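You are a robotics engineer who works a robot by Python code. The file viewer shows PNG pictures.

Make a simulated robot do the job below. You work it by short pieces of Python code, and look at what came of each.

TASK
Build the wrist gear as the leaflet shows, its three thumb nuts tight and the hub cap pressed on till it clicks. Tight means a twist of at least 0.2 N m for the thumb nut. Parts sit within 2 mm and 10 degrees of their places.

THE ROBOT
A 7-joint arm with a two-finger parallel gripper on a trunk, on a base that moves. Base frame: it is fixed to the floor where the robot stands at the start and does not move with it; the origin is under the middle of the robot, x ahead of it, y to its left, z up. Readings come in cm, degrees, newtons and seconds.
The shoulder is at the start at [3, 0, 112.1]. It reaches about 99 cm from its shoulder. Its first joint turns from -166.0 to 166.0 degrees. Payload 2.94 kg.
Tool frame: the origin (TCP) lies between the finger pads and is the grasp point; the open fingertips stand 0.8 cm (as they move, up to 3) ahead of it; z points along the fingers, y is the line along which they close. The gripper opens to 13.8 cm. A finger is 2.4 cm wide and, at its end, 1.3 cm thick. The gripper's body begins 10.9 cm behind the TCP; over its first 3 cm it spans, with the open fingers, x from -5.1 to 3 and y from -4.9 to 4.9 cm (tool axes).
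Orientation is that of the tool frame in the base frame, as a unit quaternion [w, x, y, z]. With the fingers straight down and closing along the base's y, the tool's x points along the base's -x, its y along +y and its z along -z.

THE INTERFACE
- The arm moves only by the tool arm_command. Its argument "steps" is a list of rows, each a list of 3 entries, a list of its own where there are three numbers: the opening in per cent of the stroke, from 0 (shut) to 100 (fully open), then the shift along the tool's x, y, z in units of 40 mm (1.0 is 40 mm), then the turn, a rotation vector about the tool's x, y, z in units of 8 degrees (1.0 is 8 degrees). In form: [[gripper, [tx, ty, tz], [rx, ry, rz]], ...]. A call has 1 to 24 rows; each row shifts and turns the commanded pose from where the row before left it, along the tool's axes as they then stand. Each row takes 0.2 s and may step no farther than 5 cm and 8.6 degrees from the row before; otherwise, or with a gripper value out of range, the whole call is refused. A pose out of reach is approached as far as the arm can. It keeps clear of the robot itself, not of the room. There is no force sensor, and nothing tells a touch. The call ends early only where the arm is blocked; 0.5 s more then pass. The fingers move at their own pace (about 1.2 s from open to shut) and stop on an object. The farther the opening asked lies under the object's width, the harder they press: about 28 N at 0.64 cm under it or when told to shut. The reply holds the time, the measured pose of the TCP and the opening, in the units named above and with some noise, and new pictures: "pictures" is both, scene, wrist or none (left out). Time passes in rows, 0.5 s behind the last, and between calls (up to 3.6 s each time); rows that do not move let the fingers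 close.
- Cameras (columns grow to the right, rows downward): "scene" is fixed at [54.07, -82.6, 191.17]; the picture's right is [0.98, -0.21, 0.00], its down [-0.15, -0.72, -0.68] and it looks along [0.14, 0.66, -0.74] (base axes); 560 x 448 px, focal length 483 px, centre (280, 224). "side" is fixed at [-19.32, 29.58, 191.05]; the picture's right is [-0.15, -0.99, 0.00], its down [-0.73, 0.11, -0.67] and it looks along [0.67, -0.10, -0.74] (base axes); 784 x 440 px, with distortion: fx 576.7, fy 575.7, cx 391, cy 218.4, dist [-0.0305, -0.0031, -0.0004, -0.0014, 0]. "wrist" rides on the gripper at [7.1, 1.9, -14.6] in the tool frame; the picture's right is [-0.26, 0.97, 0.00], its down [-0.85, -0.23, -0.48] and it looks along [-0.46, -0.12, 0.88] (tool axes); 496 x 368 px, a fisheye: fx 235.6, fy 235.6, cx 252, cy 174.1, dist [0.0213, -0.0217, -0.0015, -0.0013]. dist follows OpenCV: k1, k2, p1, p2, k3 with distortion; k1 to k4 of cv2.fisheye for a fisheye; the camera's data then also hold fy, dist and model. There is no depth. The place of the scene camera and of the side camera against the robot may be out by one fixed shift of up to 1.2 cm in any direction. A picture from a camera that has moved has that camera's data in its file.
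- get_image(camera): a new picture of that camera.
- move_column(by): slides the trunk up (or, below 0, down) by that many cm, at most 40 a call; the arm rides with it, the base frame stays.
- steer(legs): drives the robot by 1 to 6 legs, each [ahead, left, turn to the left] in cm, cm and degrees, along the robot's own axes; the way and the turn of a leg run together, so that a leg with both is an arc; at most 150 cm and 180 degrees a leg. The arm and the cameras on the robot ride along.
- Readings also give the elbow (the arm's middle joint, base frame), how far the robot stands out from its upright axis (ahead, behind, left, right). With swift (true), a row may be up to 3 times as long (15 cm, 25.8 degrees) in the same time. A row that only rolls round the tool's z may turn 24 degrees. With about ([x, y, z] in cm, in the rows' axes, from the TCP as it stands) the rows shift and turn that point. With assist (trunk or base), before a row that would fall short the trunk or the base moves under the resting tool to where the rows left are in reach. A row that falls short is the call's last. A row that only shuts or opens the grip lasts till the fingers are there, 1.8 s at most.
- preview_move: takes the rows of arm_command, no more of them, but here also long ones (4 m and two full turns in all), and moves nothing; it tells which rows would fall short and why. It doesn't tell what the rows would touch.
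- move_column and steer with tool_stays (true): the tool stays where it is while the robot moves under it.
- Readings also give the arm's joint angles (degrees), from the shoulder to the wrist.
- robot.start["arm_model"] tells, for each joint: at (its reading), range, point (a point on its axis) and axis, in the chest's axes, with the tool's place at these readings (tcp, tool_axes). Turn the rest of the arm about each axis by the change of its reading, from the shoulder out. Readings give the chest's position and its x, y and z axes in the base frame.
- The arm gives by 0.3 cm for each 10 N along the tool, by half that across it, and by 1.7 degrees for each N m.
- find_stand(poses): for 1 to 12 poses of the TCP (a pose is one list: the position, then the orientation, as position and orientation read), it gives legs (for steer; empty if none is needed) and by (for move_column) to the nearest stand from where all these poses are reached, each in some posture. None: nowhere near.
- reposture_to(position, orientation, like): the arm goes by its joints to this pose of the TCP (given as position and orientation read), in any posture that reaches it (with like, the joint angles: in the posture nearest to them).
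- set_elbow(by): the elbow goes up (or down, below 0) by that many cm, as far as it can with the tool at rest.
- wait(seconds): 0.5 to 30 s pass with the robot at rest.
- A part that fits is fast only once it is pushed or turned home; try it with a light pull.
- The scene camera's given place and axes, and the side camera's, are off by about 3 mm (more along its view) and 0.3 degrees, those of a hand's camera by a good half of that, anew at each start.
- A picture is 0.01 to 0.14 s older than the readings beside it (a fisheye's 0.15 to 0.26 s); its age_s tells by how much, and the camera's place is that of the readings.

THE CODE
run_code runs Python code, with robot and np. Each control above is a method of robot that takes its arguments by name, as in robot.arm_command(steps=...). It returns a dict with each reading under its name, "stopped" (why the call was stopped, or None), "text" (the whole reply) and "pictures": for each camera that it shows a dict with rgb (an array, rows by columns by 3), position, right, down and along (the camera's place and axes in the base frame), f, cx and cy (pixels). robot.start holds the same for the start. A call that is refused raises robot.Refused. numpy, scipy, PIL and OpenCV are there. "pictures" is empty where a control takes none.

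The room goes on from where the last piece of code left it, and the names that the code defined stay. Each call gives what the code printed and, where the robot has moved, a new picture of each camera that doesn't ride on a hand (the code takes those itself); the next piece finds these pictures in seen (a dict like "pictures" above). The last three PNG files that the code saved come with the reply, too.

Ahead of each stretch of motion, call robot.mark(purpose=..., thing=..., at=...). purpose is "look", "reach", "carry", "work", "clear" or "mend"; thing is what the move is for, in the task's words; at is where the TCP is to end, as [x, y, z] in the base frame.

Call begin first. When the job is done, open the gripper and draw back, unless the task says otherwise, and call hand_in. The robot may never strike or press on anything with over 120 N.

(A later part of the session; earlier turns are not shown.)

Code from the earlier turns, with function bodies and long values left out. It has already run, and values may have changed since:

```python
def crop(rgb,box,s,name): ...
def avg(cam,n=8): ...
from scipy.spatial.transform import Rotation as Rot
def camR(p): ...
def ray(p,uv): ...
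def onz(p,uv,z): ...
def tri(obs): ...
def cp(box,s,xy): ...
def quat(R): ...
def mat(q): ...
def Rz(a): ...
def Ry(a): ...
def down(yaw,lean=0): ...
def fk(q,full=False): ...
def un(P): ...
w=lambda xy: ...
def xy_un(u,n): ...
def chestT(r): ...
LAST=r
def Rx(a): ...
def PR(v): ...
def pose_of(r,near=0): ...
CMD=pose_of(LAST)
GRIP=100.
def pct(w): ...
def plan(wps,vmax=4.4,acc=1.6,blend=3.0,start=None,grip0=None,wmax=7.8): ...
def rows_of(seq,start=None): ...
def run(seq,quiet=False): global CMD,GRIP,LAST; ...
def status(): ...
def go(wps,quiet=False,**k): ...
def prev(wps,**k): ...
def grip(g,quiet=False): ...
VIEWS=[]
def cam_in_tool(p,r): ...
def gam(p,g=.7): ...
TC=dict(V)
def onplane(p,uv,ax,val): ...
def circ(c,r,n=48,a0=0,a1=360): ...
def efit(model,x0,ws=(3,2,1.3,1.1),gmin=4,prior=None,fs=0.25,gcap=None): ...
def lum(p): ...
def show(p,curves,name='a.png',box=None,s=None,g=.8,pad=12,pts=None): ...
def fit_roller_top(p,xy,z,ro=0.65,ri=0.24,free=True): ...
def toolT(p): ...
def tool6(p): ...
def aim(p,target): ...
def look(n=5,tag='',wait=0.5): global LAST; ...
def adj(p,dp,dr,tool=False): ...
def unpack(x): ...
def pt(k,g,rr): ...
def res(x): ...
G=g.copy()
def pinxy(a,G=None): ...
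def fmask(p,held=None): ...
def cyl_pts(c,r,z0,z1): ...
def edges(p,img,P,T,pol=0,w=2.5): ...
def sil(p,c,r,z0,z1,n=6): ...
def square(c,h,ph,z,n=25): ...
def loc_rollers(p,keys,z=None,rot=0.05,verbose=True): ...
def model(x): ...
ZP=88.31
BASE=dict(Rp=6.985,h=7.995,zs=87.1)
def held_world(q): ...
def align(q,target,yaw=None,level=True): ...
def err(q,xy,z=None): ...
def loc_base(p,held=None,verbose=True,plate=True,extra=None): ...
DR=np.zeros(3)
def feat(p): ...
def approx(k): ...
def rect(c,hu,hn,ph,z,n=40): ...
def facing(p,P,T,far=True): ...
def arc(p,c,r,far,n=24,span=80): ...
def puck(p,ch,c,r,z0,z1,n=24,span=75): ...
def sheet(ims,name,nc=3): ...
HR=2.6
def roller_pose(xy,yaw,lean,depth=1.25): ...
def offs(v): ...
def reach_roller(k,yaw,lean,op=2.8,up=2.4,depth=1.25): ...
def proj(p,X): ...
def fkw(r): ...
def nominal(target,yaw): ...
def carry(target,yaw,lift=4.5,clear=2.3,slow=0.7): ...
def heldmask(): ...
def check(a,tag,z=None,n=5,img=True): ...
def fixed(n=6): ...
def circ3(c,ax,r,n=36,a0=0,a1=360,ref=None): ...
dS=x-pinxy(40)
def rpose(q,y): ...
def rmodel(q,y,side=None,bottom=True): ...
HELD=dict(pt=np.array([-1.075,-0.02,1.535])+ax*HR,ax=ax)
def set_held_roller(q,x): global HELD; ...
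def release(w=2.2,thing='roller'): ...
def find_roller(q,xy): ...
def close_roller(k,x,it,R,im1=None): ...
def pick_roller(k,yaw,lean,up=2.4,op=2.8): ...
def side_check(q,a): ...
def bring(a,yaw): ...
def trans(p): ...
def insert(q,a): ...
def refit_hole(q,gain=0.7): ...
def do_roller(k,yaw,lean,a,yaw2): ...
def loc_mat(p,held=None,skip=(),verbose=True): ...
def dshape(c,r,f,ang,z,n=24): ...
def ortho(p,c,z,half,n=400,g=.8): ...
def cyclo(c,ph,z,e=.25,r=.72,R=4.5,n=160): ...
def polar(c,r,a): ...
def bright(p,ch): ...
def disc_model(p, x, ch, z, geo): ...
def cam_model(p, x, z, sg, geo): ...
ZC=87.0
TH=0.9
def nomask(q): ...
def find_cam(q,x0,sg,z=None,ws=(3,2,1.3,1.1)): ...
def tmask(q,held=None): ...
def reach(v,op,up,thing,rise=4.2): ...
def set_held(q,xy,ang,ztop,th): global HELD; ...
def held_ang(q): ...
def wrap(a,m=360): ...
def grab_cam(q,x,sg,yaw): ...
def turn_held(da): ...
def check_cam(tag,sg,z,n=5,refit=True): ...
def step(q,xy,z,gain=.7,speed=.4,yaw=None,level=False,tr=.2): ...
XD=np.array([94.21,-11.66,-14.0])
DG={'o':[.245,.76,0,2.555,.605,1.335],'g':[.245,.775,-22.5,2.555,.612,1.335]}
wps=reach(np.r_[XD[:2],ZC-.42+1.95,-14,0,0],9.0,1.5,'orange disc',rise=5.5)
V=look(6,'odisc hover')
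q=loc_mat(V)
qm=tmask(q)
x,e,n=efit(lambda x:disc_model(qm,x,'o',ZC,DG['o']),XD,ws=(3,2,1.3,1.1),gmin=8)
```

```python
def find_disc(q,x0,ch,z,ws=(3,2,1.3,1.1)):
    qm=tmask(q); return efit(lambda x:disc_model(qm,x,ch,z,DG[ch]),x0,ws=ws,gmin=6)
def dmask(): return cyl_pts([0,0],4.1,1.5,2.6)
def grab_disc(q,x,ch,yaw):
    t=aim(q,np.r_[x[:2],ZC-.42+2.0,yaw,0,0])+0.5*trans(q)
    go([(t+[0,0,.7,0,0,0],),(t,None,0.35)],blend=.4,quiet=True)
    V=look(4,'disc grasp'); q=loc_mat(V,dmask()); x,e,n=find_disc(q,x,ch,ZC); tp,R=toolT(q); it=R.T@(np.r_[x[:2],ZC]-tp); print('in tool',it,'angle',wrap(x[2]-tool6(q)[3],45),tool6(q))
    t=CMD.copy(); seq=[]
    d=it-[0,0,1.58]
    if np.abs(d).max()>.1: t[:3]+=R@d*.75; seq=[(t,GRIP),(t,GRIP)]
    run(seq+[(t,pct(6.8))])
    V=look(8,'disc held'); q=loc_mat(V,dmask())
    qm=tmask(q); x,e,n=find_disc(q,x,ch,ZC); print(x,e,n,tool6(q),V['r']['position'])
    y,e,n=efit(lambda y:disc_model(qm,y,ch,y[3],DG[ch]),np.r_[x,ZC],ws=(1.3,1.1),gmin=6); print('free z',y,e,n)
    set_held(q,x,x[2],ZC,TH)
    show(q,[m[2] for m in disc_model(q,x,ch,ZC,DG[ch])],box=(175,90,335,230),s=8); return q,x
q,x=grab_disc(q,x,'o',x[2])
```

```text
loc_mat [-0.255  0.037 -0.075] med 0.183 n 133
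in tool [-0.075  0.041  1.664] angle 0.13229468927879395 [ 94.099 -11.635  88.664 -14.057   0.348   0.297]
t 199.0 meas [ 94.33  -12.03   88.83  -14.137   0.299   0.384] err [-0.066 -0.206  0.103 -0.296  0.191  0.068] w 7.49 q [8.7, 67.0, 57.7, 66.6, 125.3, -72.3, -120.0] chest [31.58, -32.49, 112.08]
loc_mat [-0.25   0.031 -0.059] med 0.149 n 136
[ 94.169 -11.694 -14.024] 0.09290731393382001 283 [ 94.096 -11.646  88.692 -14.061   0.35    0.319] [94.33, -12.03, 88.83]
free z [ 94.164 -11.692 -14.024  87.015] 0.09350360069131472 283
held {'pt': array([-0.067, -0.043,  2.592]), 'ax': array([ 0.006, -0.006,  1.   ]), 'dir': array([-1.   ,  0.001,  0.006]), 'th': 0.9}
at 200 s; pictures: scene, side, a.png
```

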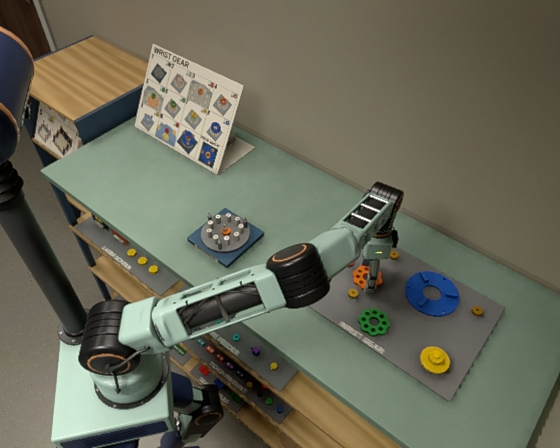

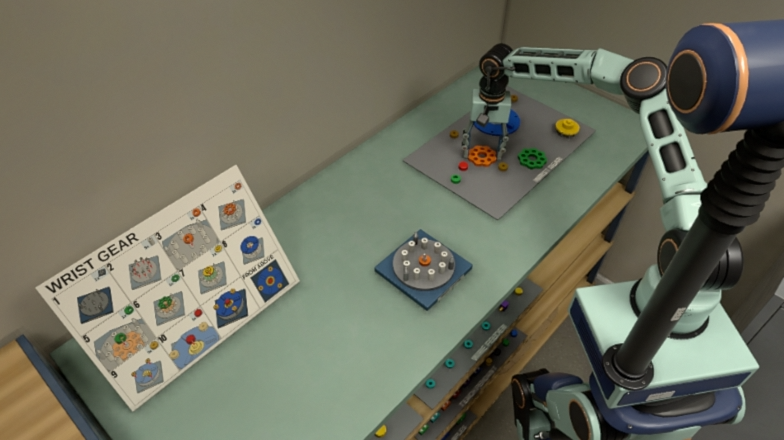

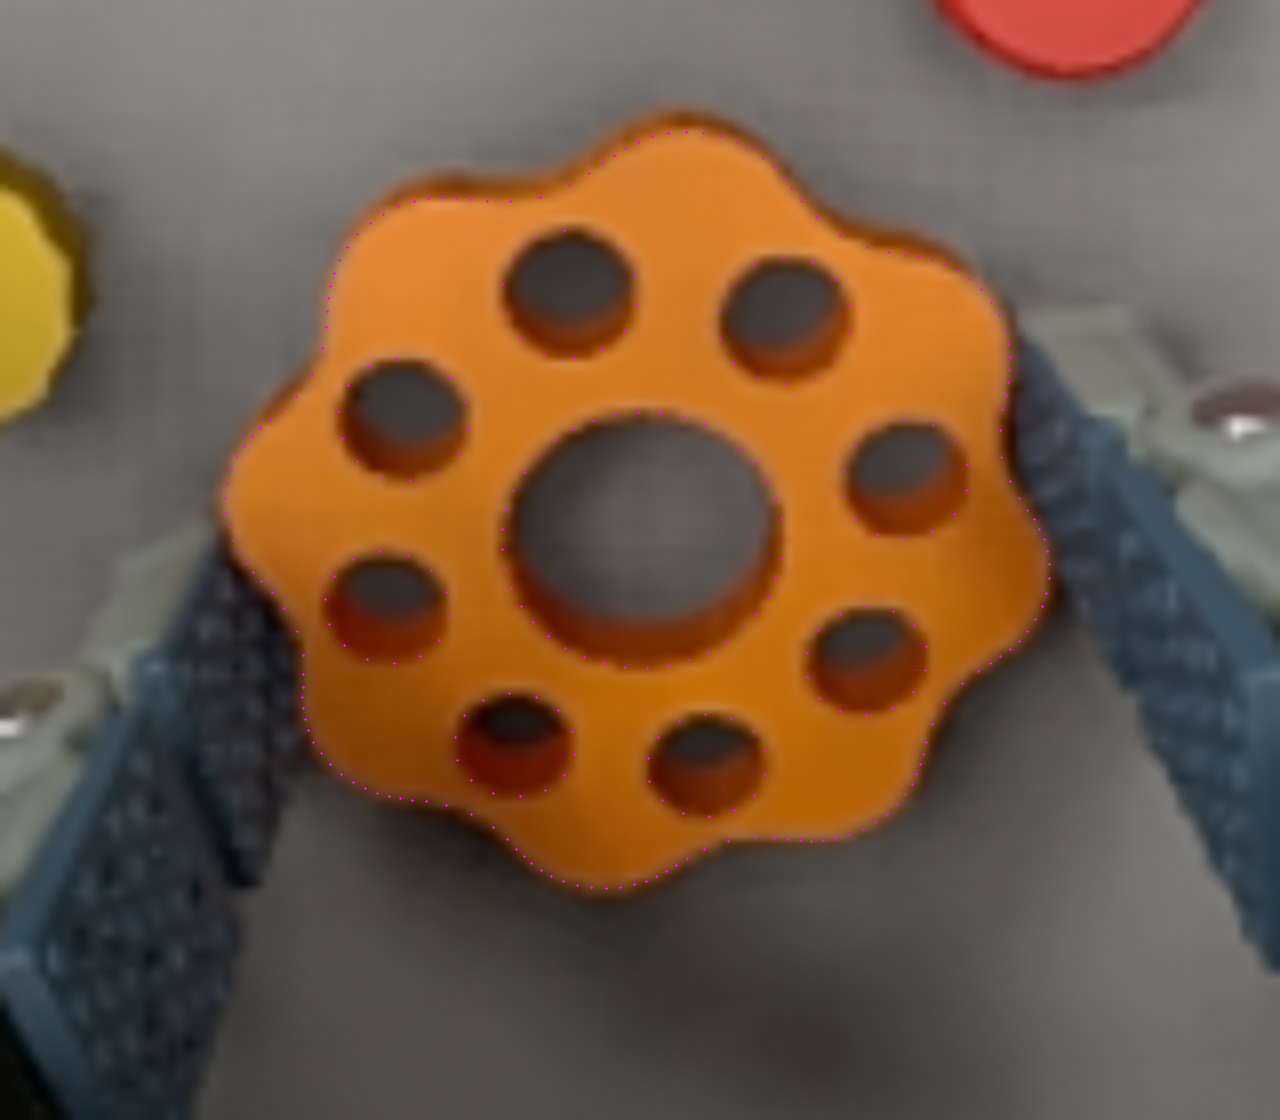

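```python
def disc3(q,y,ch):
    """model of the held disc with free pose: y = dx,dy,dz,dang,tiltx,tilty (world, about its top centre)"""
    b,ax=held_world(q); top=b-ax*TH; R0=Rot.from_rotvec(np.cross([0,0,-1],ax)).as_matrix(); R=Rot.from_rotvec(np.radians([y[4],y[5],0])).as_matrix()@R0
    return [(p,img,top+y[:3]+P@R.T,T@R.T,pol) for p,img,P,T,pol in disc_model(q,[0,0,held_ang(q)+y[3]],ch,0,DG[ch])]
def disc_slip(q,ch):
    qm=tmask(q); y,e,n=efit(lambda y:disc3(qm,y,ch),np.zeros(6),ws=(2,1.3,1.1),gmin=6); print('slip',y,'%.2f'%e,n); return y
robot.mark(purpose='carry',thing='orange disc',at=[59.3,10.7,93.1])
go([(CMD+[0,0,1.2,0,0,0],None,.5)])
V=look(4,'odisc lifted'); y=disc_slip(V,'o')
show(V,[m[2] for m in disc3(V,np.zeros(6),'o')],box=(175,90,335,230),s=6)
```

```text
t 200.4 meas [ 94.37  -11.96   89.81  -14.01    0.427   0.283] err [-0.026 -0.136 -0.117 -0.169  0.319 -0.033] w 7.49 q [8.6, 66.4, 58.1, 66.0, 125.7, -73.4, -120.3] chest [31.57, -32.48, 112.08]
slip [-0.011  0.007  0.038 -0.05  -0.196  0.349] 0.08 283
at 201 s; pictures: scene, side, a.png
```

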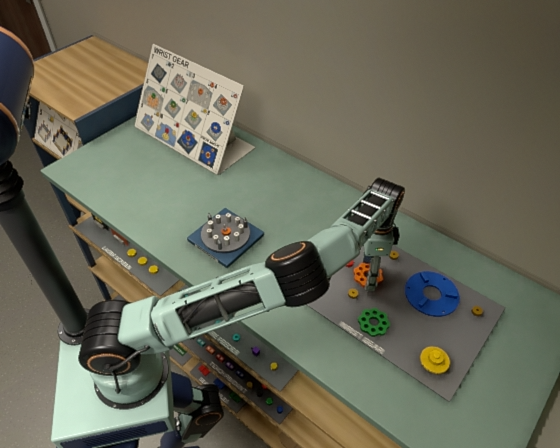

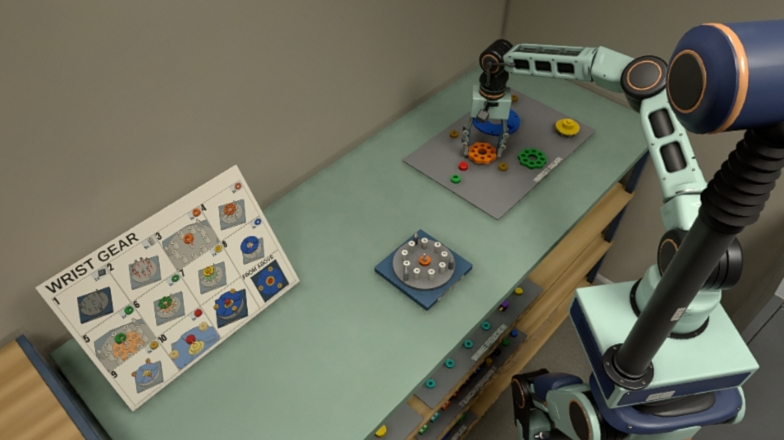

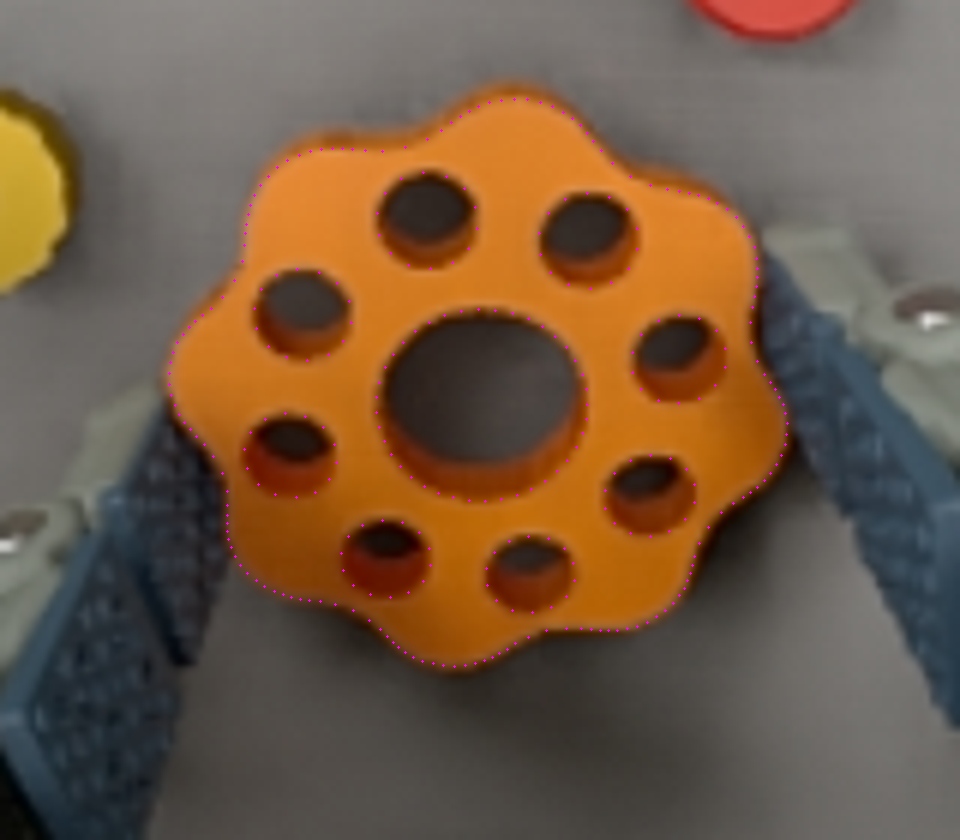

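```python
def loc_base(p,held=None,verbose=True,plate=True,extra=None,rollers=True):
    feat(p); p['mask']=fmask(p,held)
    if extra is not None: p['mask']=p['mask']|extra
    def model(d):
        q=adj(p,d[:3],DR); o=[(q,p['GB'],*square(G,BASE['h'],G[2],BASE['zs'],30),-1)]
        if plate: o.append((q,p['R'],*circ([G[0],G[1],ZP],BASE['Rp'],150),1))
        return o
    d,e,n=efit(model,np.array([0,0,0.]),ws=(5,2.5,1.4,1.1),prior=lambda d:d/.3*.05)
    if verbose: print('loc_base',d,'med %.3f n %d'%(e,n))
    return adj(p,d[:3],DR)
def check_disc(tag,ch,c,ph,z,n=5):
    V=look(n,tag); q=loc_base(V,dmask()); b,ax=held_world(q); ang=held_ang(q); y=disc_slip(q,ch)
    print(tag,'err',b-[*c,z],'ang',wrap(ang-ph,45),'tilt',np.degrees(ax[:2]),'trans',trans(q)[:2])
    q['im']=show(q,[m[2] for m in disc3(q,np.zeros(6),ch)]+[circ([*pinxy(a),ZP+HR],.69,20)[0] for a in range(0,360,40)],box=(150,60,360,250),s=6)
    return q,b-[*c,z],wrap(ang-ph,45)
CO=polar(G,.25,G[2]); ZRT=ZP+HR
BOFF=np.array([0.28,0.0,0.05,0,0.05,-0.05])
yaw=tool6(q)[3]+wrap(G[2]-held_ang(q))
wps=carry([*CO,ZRT+.45],yaw,lift=4.0,clear=2.4); prev(wps,vmax=3.5,acc=1.0)
go(wps,vmax=3.5,acc=1.0)
q,e,da=check_disc('odisc over','o',CO,G[2],ZRT,8)
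```

```text
19 rows; every row is in reach
t 205.2 meas [ 59.29   10.65   94.17  -51.593   0.516   0.249] err [-0.113 -0.034  0.17   0.06   0.116 -0.019] w 7.49 q [-19.9, 43.5, 56.6, 100.8, 137.5, -59.7, -35.6] chest [31.58, -32.48, 112.06]
loc_base [-0.105  0.093  0.109] med 0.097 n 166
slip [-0.004  0.015  0.034 -0.08  -0.06   0.499] 0.12 270
odisc over err [0.    0.034 0.558] ang -0.09902524473403673 tilt [ 0.154 -0.311] trans [-0.043 -0.014]
at 206 s; pictures: scene, side, a.png
```

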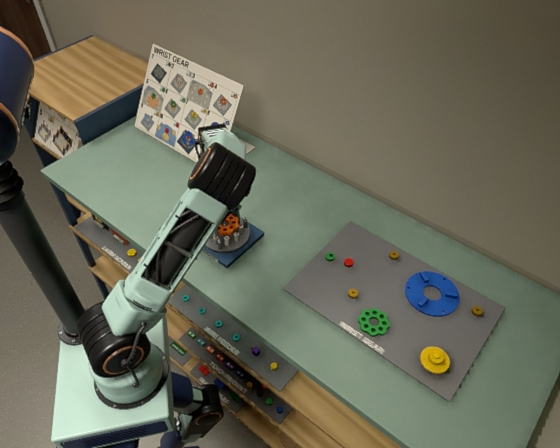

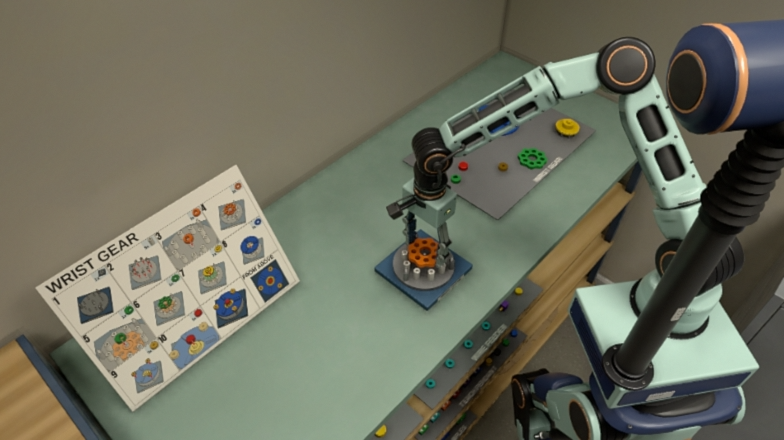

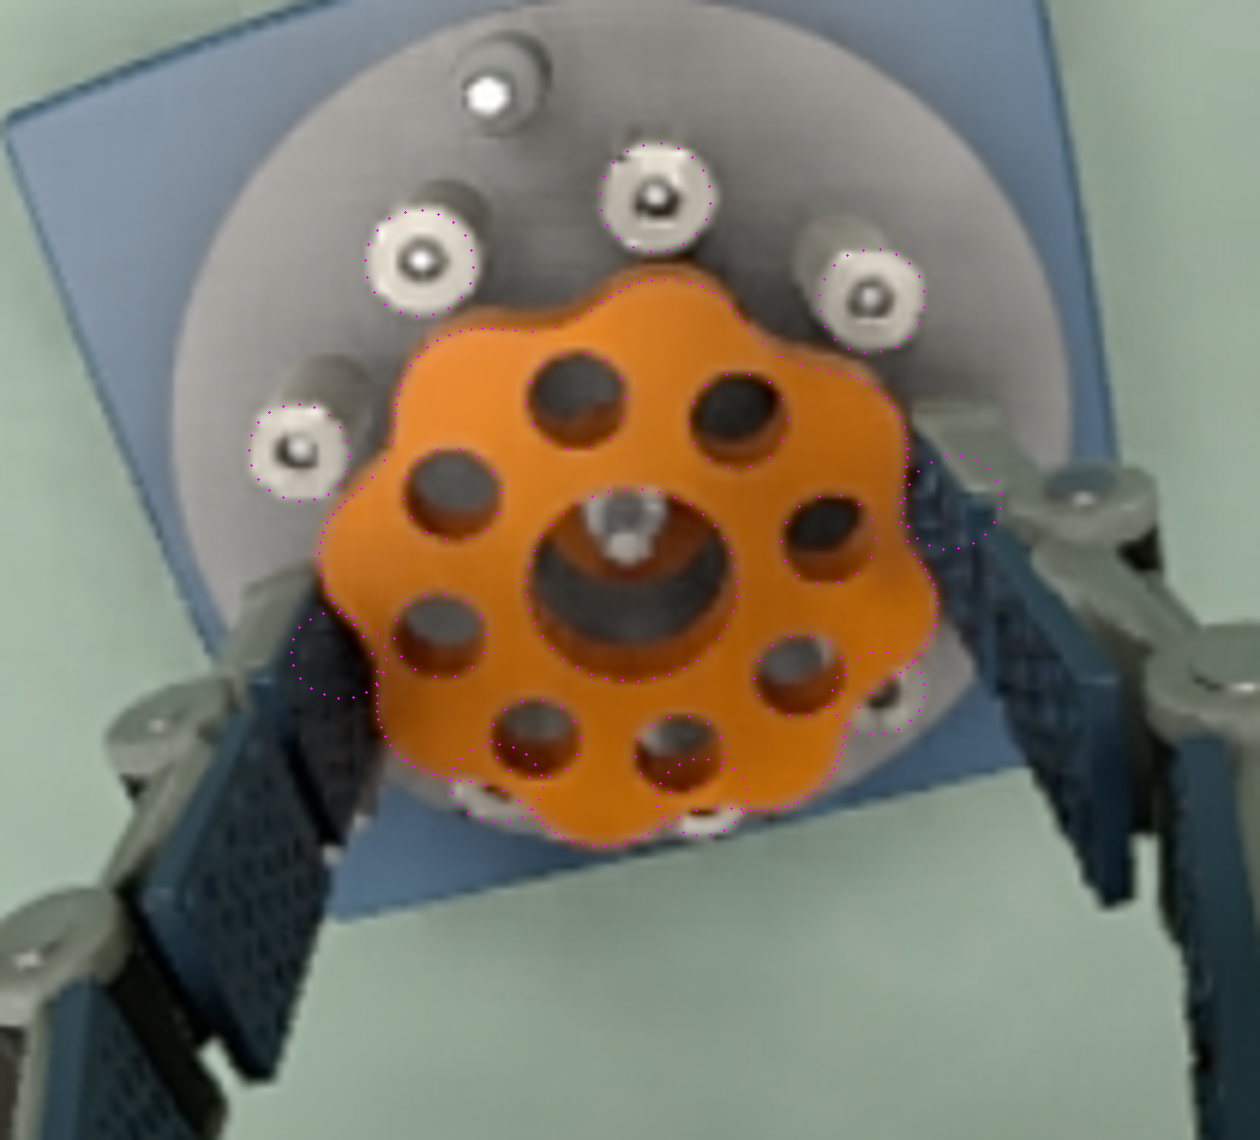

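```python
step(q,CO,ZRT-.47,gain=.7,speed=.18,level=True,tr=.2)
q,e,da=check_disc('odisc in','o',CO,G[2],ZRT,5)
```

```text
loc_base [-0.105  0.007  0.076] med 0.107 n 191
slip [-0.009  0.023  0.048 -0.146  0.189  0.879] 0.11 279
odisc in err [ 0.03   0.078 -0.11 ] ang -0.06068859937130355 tilt [-0.131 -0.152] trans [-0.078 -0.005]
at 207 s; pictures: scene, side, a.png
```

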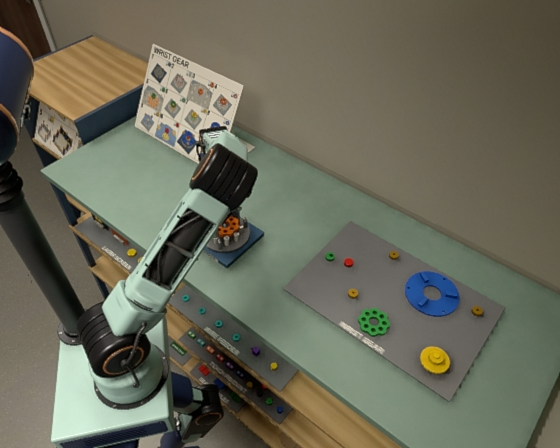

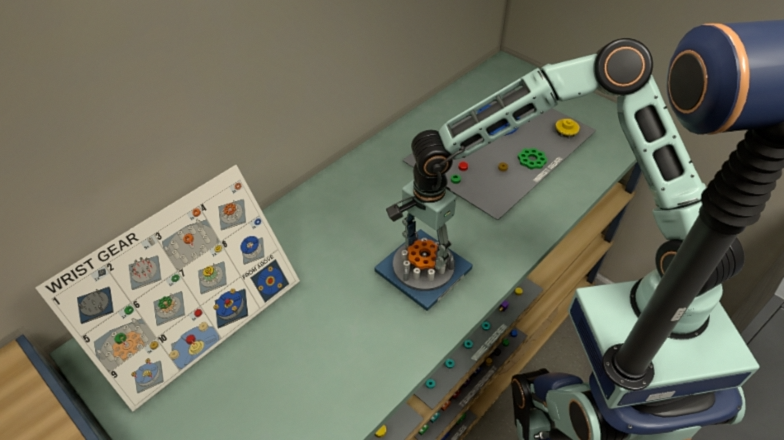

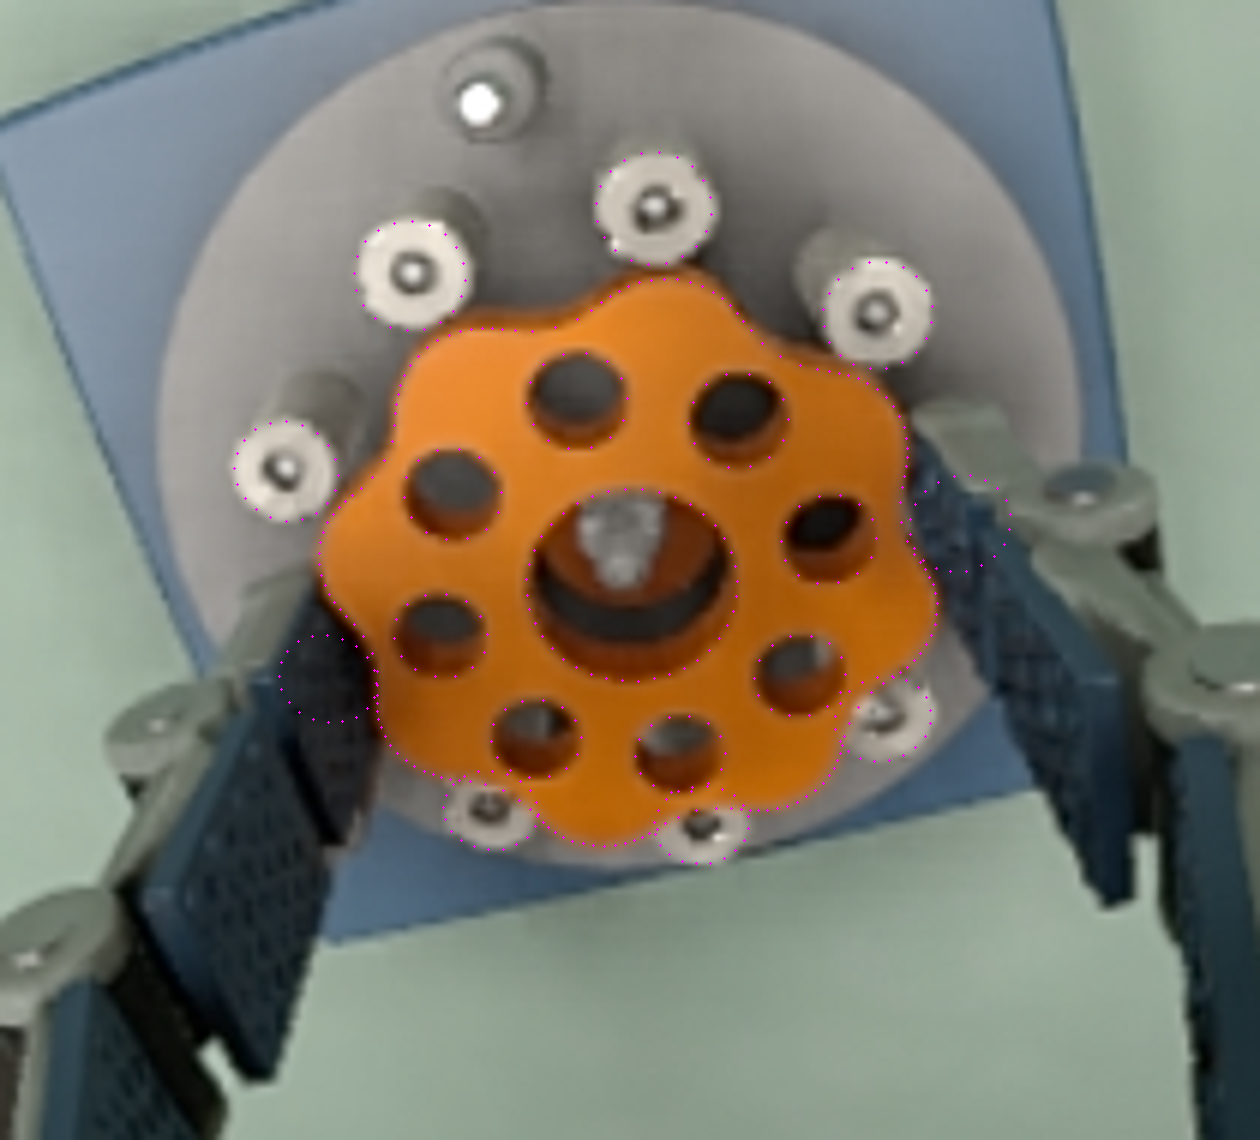

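```python
F=fixed(8); S2=adj(F['S'],np.r_[-dS,0],DR); tp,R=toolT(q); w_=LAST['gripper_width']/2
def fing(z):
    return [np.array([tp+R@[sx*1.2*a,sg*(w_+y),z] for sx in (1,-1) for a in (1,) for y in np.linspace(0,1.3,6)]+[tp+R@[x_,sg*(w_+y),z] for x_ in np.linspace(-1.2,1.2,9) for y in (0,1.3)]) for sg in (1,-1)]
u=proj(S2,[*G[:2],91])[0].astype(int)
show(S2,fing(2.48),'a.png',box=(u[0]-36,u[1]-28,u[0]+36,u[1]+24),s=20,g=.7)
qa=[v for v in VIEWS if v['tag']=='odisc over'][0]
ims=[show(p,[],None,box=b,s=14) for b in ((285,115,335,165),(175,145,225,195)) for p in (qa,q)]; sheet(ims,'b.png',2)
print(LAST['position'],fkw(LAST),CMD,tool6(q))
```

```text
[59.26, 10.59, 93.32] [59.321 10.605 93.456] [ 59.399  10.647  92.973 -51.654   0.061   0.34 ] [ 59.331  10.905  93.391 -51.713   0.388   0.122]
at 207 s; pictures: a.png, b.png
```

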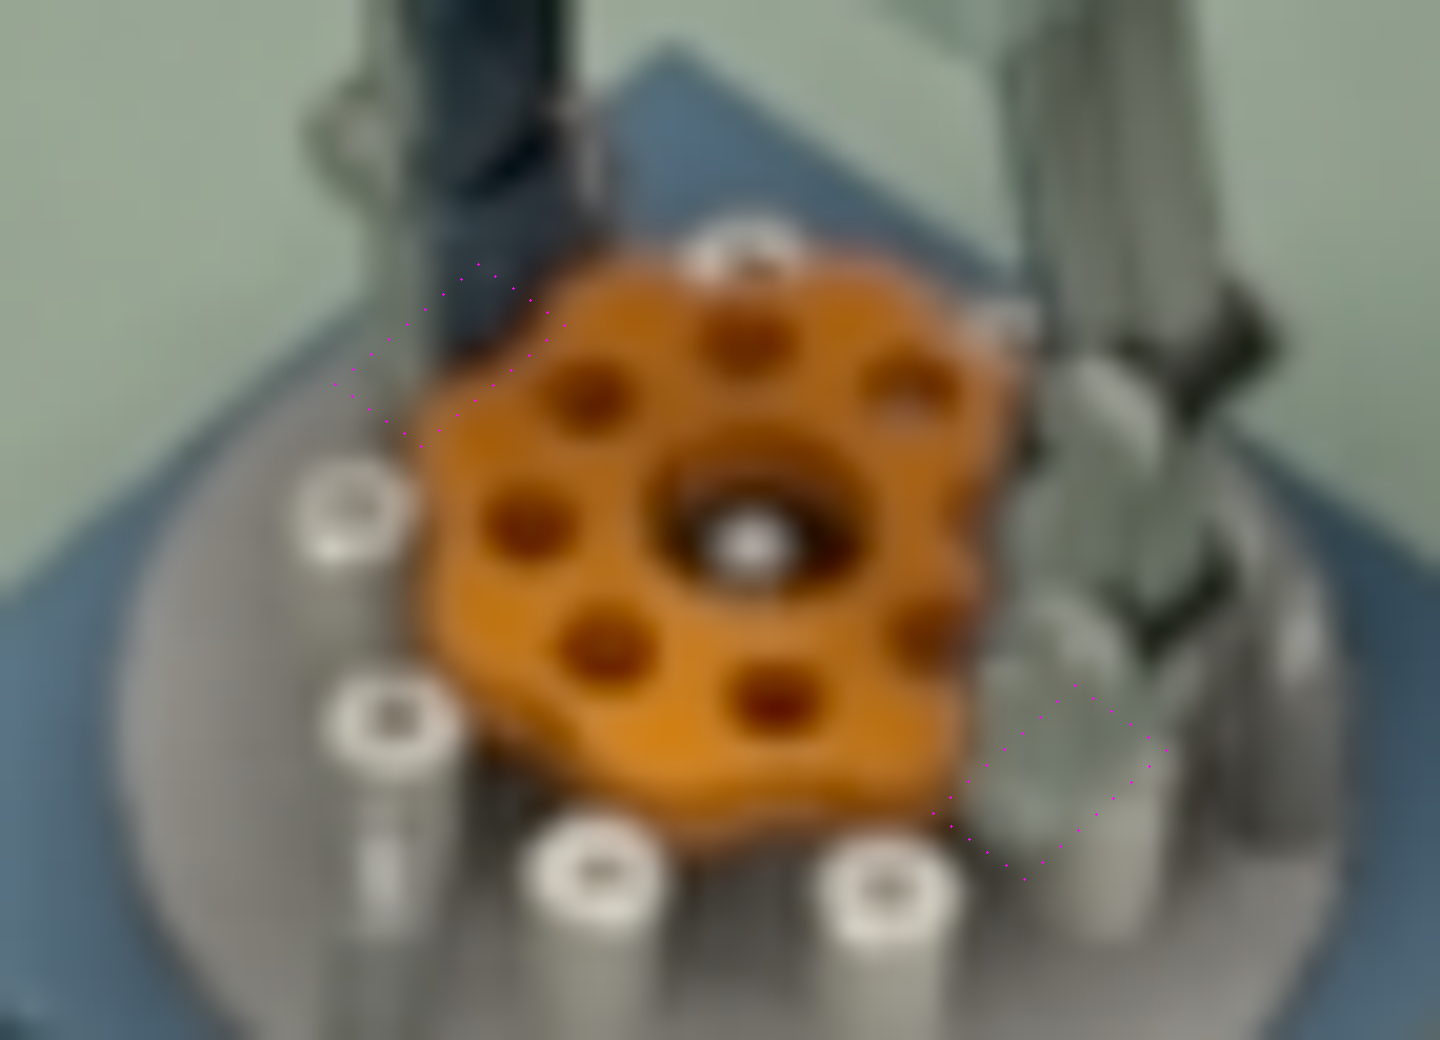

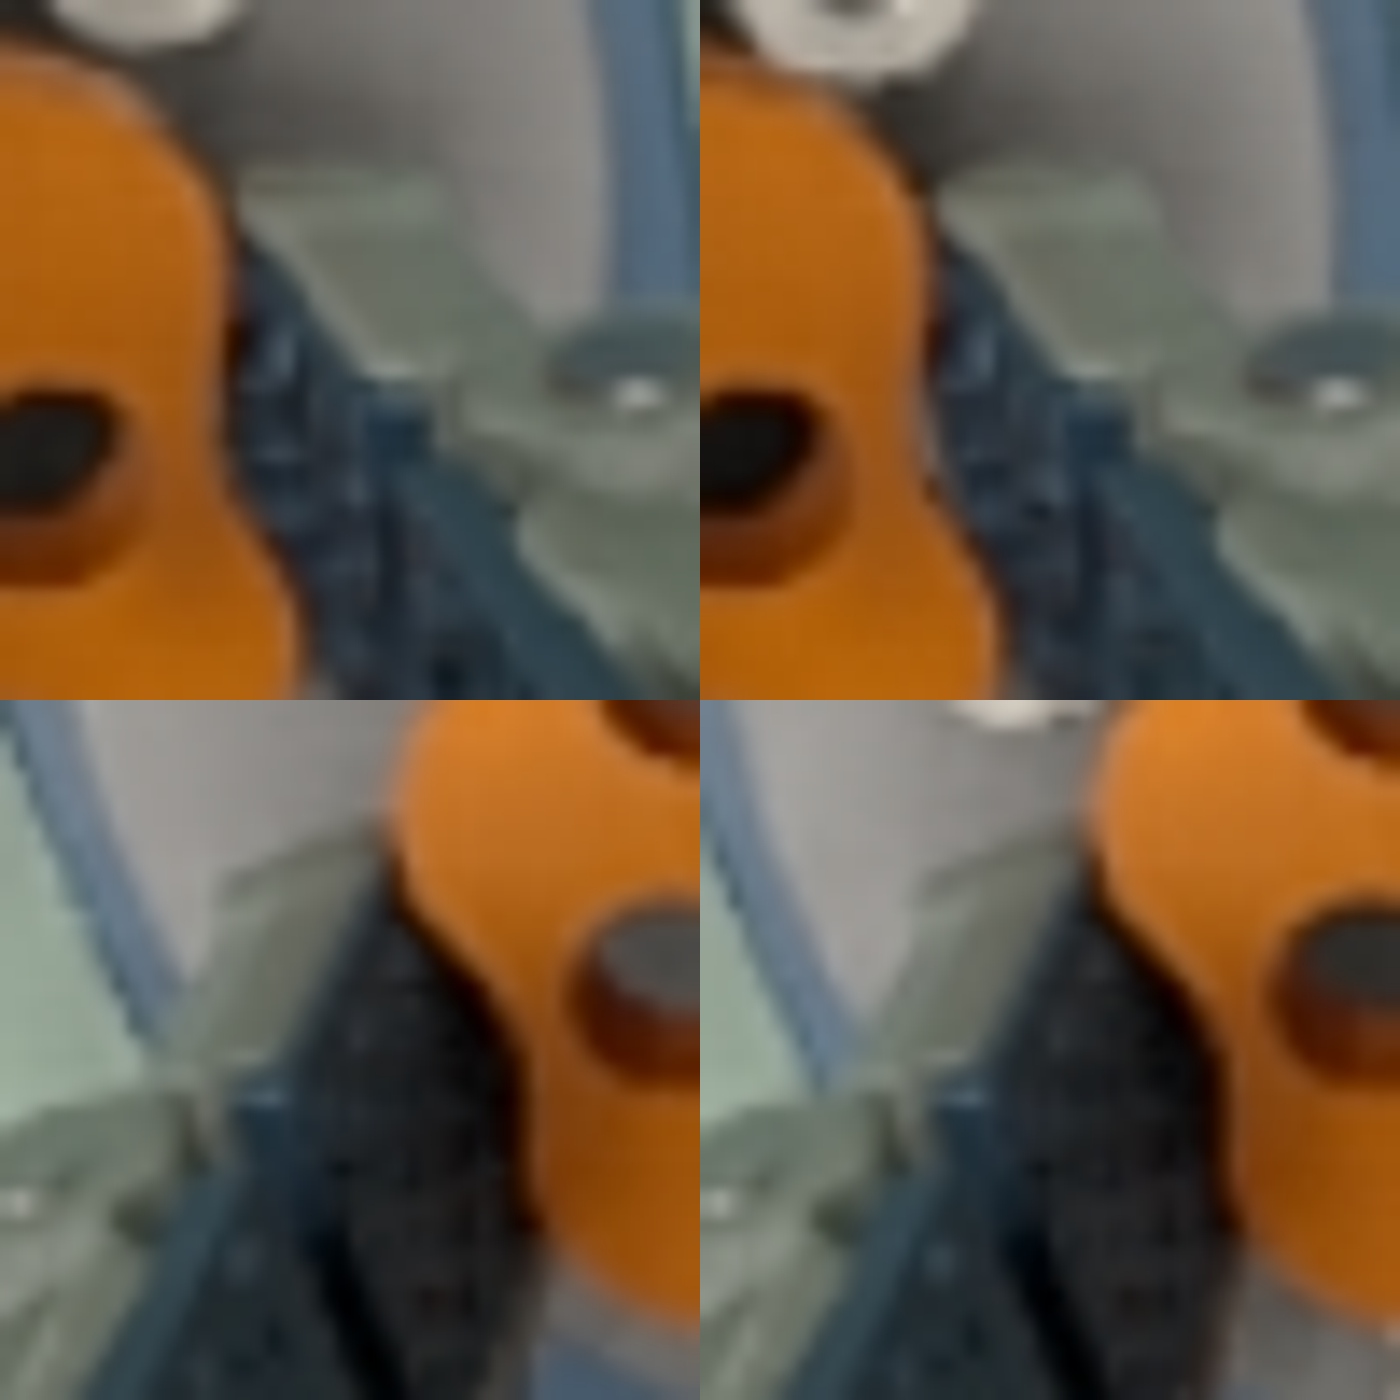

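```python
def absorb(q,y,g=1.0):
    b,ax=held_world(q); top=b-ax*TH; Rr=Rot.from_rotvec(np.radians([y[4]*g,y[5]*g,y[3]])).as_matrix(); tp,R=toolT(q)
    ax2=Rr@ax; HELD.update(pt=R.T@(top+y[:3]+ax2*TH-tp),ax=R.T@ax2,dir=R.T@Rr@R@HELD['dir'])
y=disc_slip(q,'o'); absorb(q,y,.8)
b,ax=held_world(q); e=b-[*CO,ZRT]; print(e)
t=CMD.copy(); t[2]+=0.47; t[:2]-=e[:2]*.8; t[4]+=0.3
robot.mark(purpose='mend',thing='orange disc',at=[*map(float,t[:3])])
go([(t,None,.25)],quiet=True)
q,e,da=check_disc('odisc eased','o',CO,G[2],ZRT,5)
```

```text
slip [-0.009  0.023  0.048 -0.146  0.189  0.879] 0.11 279
[ 0.01   0.103 -0.062]
loc_base [-0.301  0.054  0.046] med 0.107 n 185
slip [-0.    -0.002 -0.002 -0.028  0.023  0.138] 0.09 278
odisc eased err [-0.007  0.004 -0.02 ] ang -0.19505694538769802 tilt [-0.573  0.279] trans [0.018 0.05 ]
at 209 s; pictures: scene, side, a.png
```

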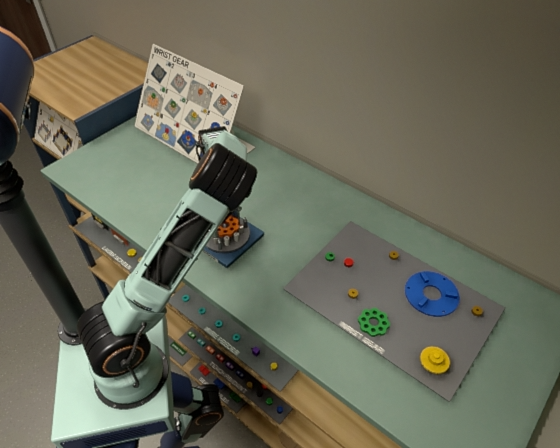

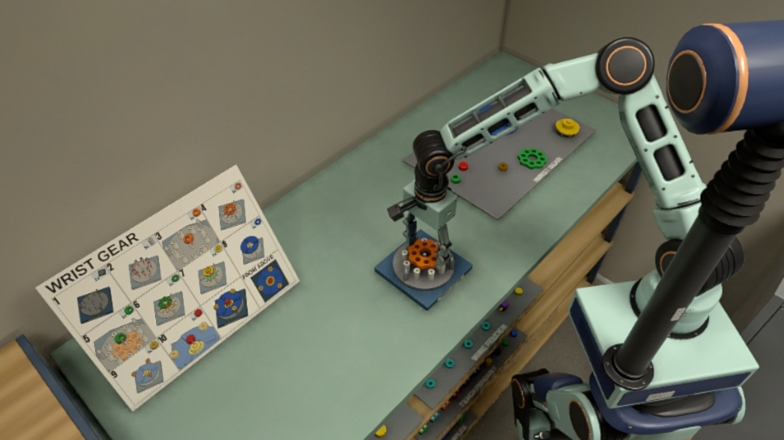

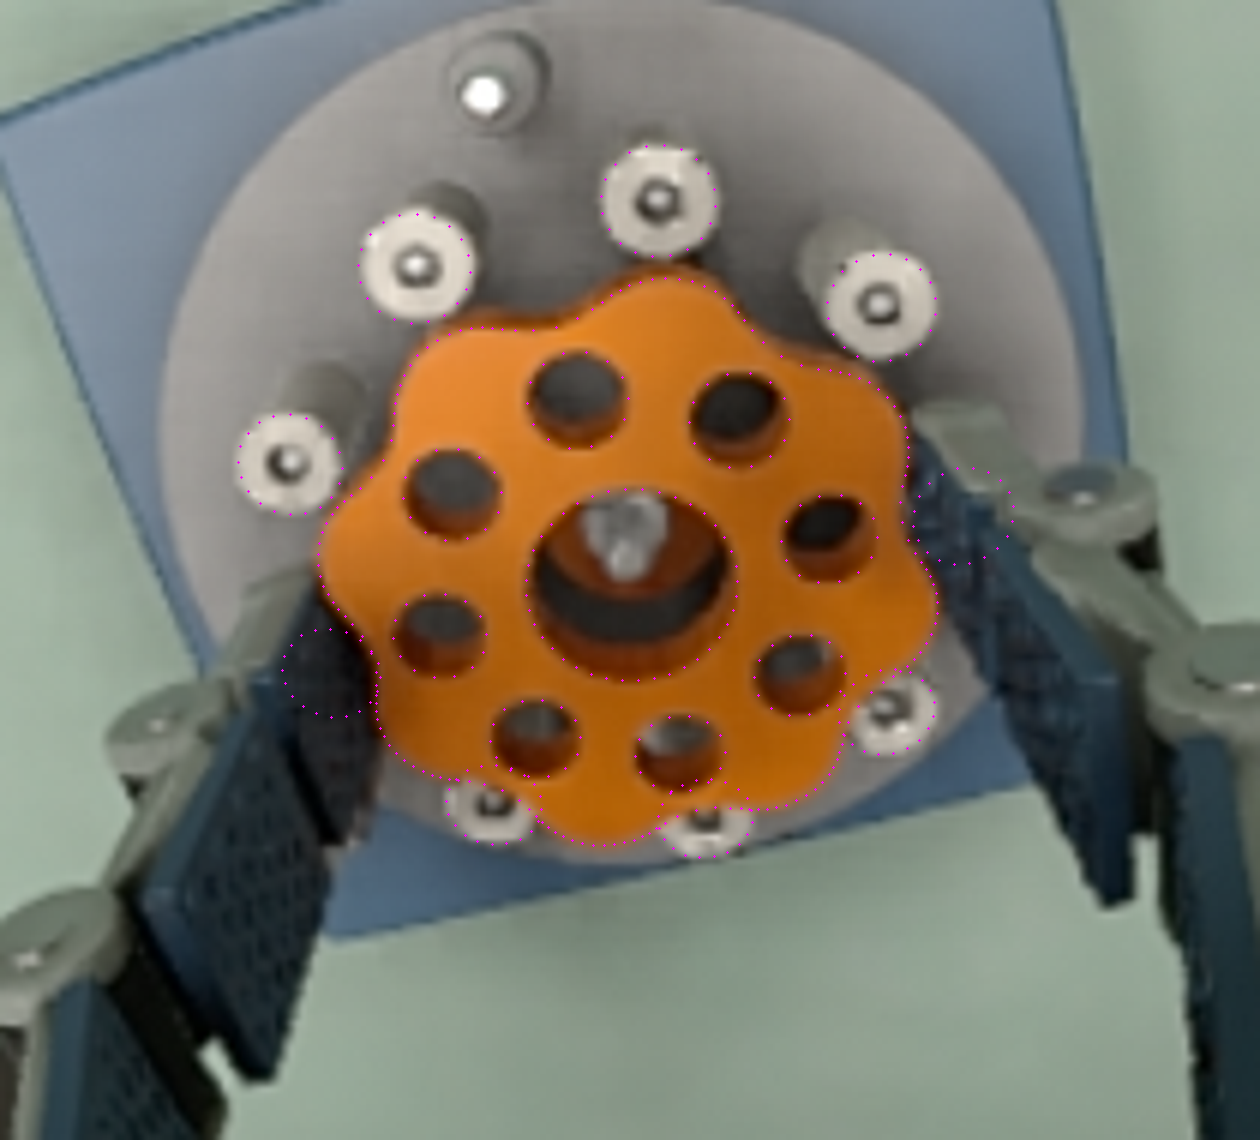

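```python
robot.mark(purpose='carry',thing='orange disc',at=[*map(float,CMD[:3]-[0,0,.35])])
go([(CMD-[0,0,.35,0,0,0],None,.12)],quiet=True)
q,e,da=check_disc('odisc in2','o',CO,G[2],ZRT,5); print(tool6(q),CMD)
```

```text
loc_base [-0.203  0.077  0.197] med 0.117 n 188
slip [ 0.001 -0.004 -0.009 -0.011  0.029  0.131] 0.10 276
odisc in2 err [ 0.007  0.018 -0.068] ang -0.1526736446547119 tilt [-0.836 -0.028] trans [ 0.07  -0.003]
[ 59.329  10.821  93.385 -51.656   0.409   0.104] [ 59.391  10.564  93.093 -51.654   0.361   0.34 ]
at 210 s; pictures: scene, side, a.png
```

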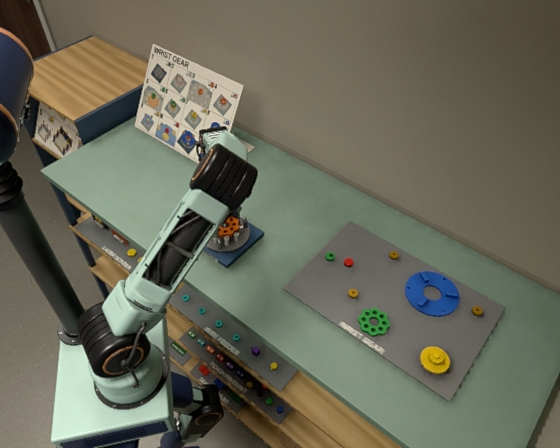

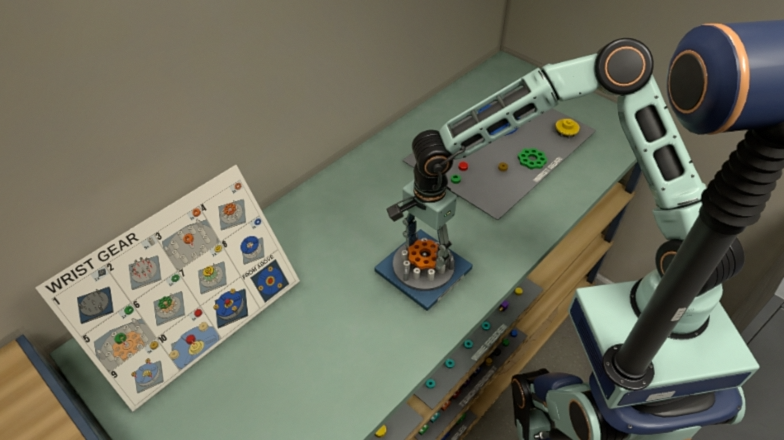

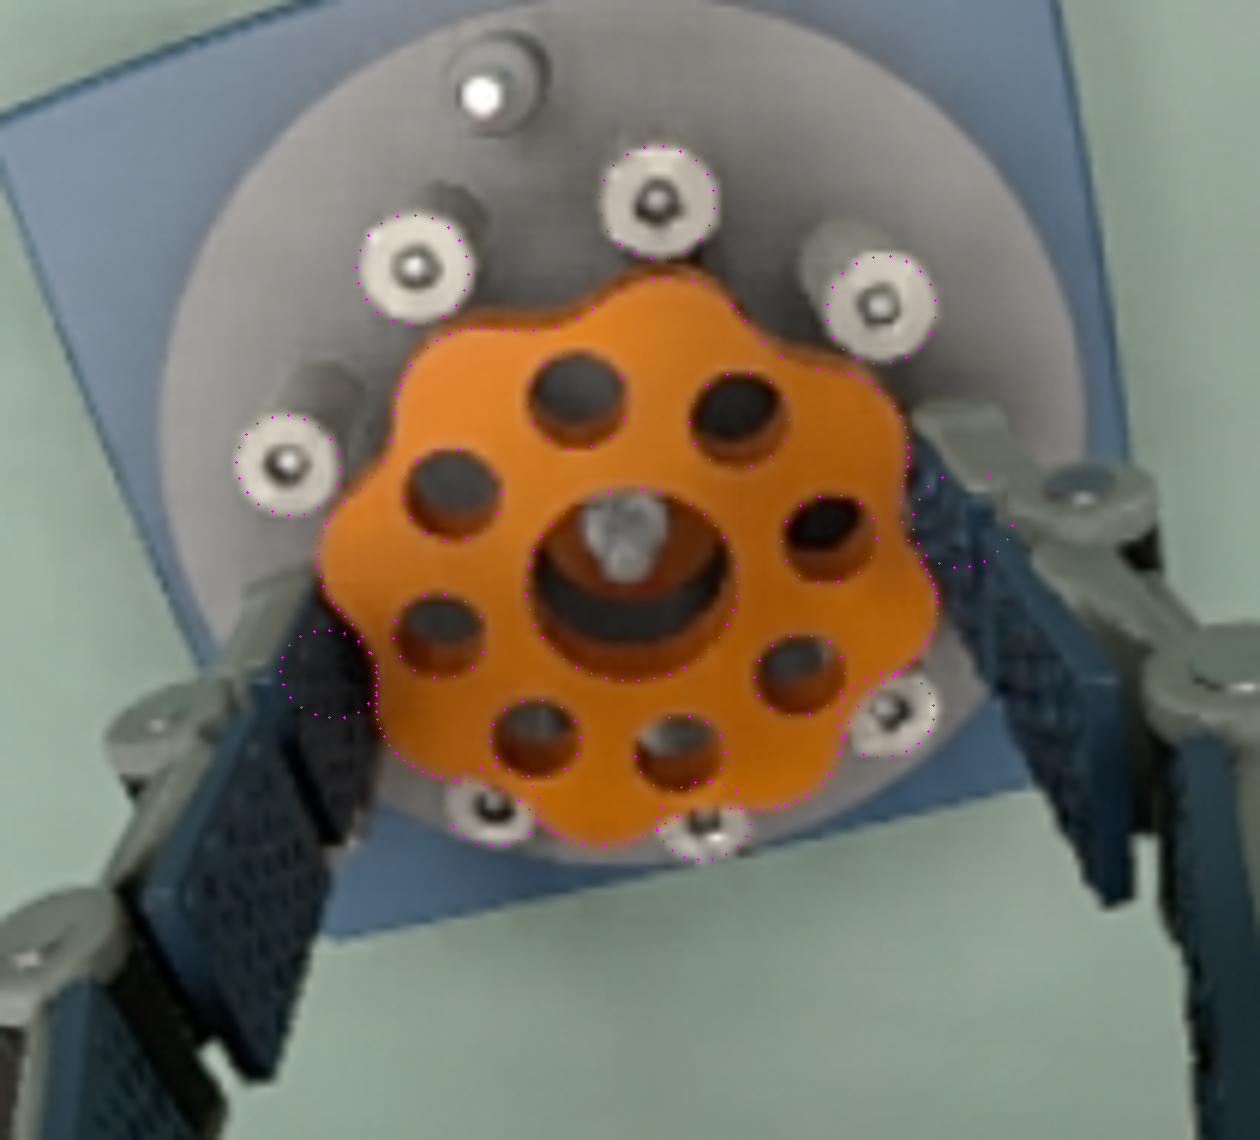

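```python
TIP=2.7
go([(CMD+[0,0,.28,0,0,0],None,.15)],quiet=True)
q,e,da=check_disc('odisc ready','o',CO,G[2],ZRT,3)
if np.hypot(*e[:2])<.045:
    release(8.3,'orange disc')
    V=look(8,'odisc dropped'); q=loc_base(V); qm=tmask(q)
    for z0 in (ZP+TH,ZP+2*TH):
        y,e,n=efit(lambda y:disc_model(qm,y,'o',y[3],DG['o'])[1:],np.r_[CO,G[2],z0],ws=(3,2,1.3,1.1),gmin=6); print(y-np.r_[CO,G[2],ZP+TH],e,n)
    show(q,[m[2] for m in disc_model(q,[*CO,G[2]],'o',ZP+TH,DG['o'])],box=(160,60,350,230),s=7)
```

```text
loc_base [-0.191  0.089  0.2  ] med 0.100 n 187
slip [ 0.    -0.001 -0.003  0.033  0.117  0.067] 0.10 280
odisc ready err [ 0.013  0.027 -0.041] ang -0.15888394425710572 tilt [-0.755  0.065] trans [ 0.003 -0.02 ]
loc_base [-0.215 -0.001  0.064] med 0.085 n 207
[-0.006  0.023 -1.885  0.172] 0.13714696083322714 149
[-0.006  0.023 -1.885  0.172] 0.1372831521098132 149
at 213 s; pictures: scene, side, a.png
```

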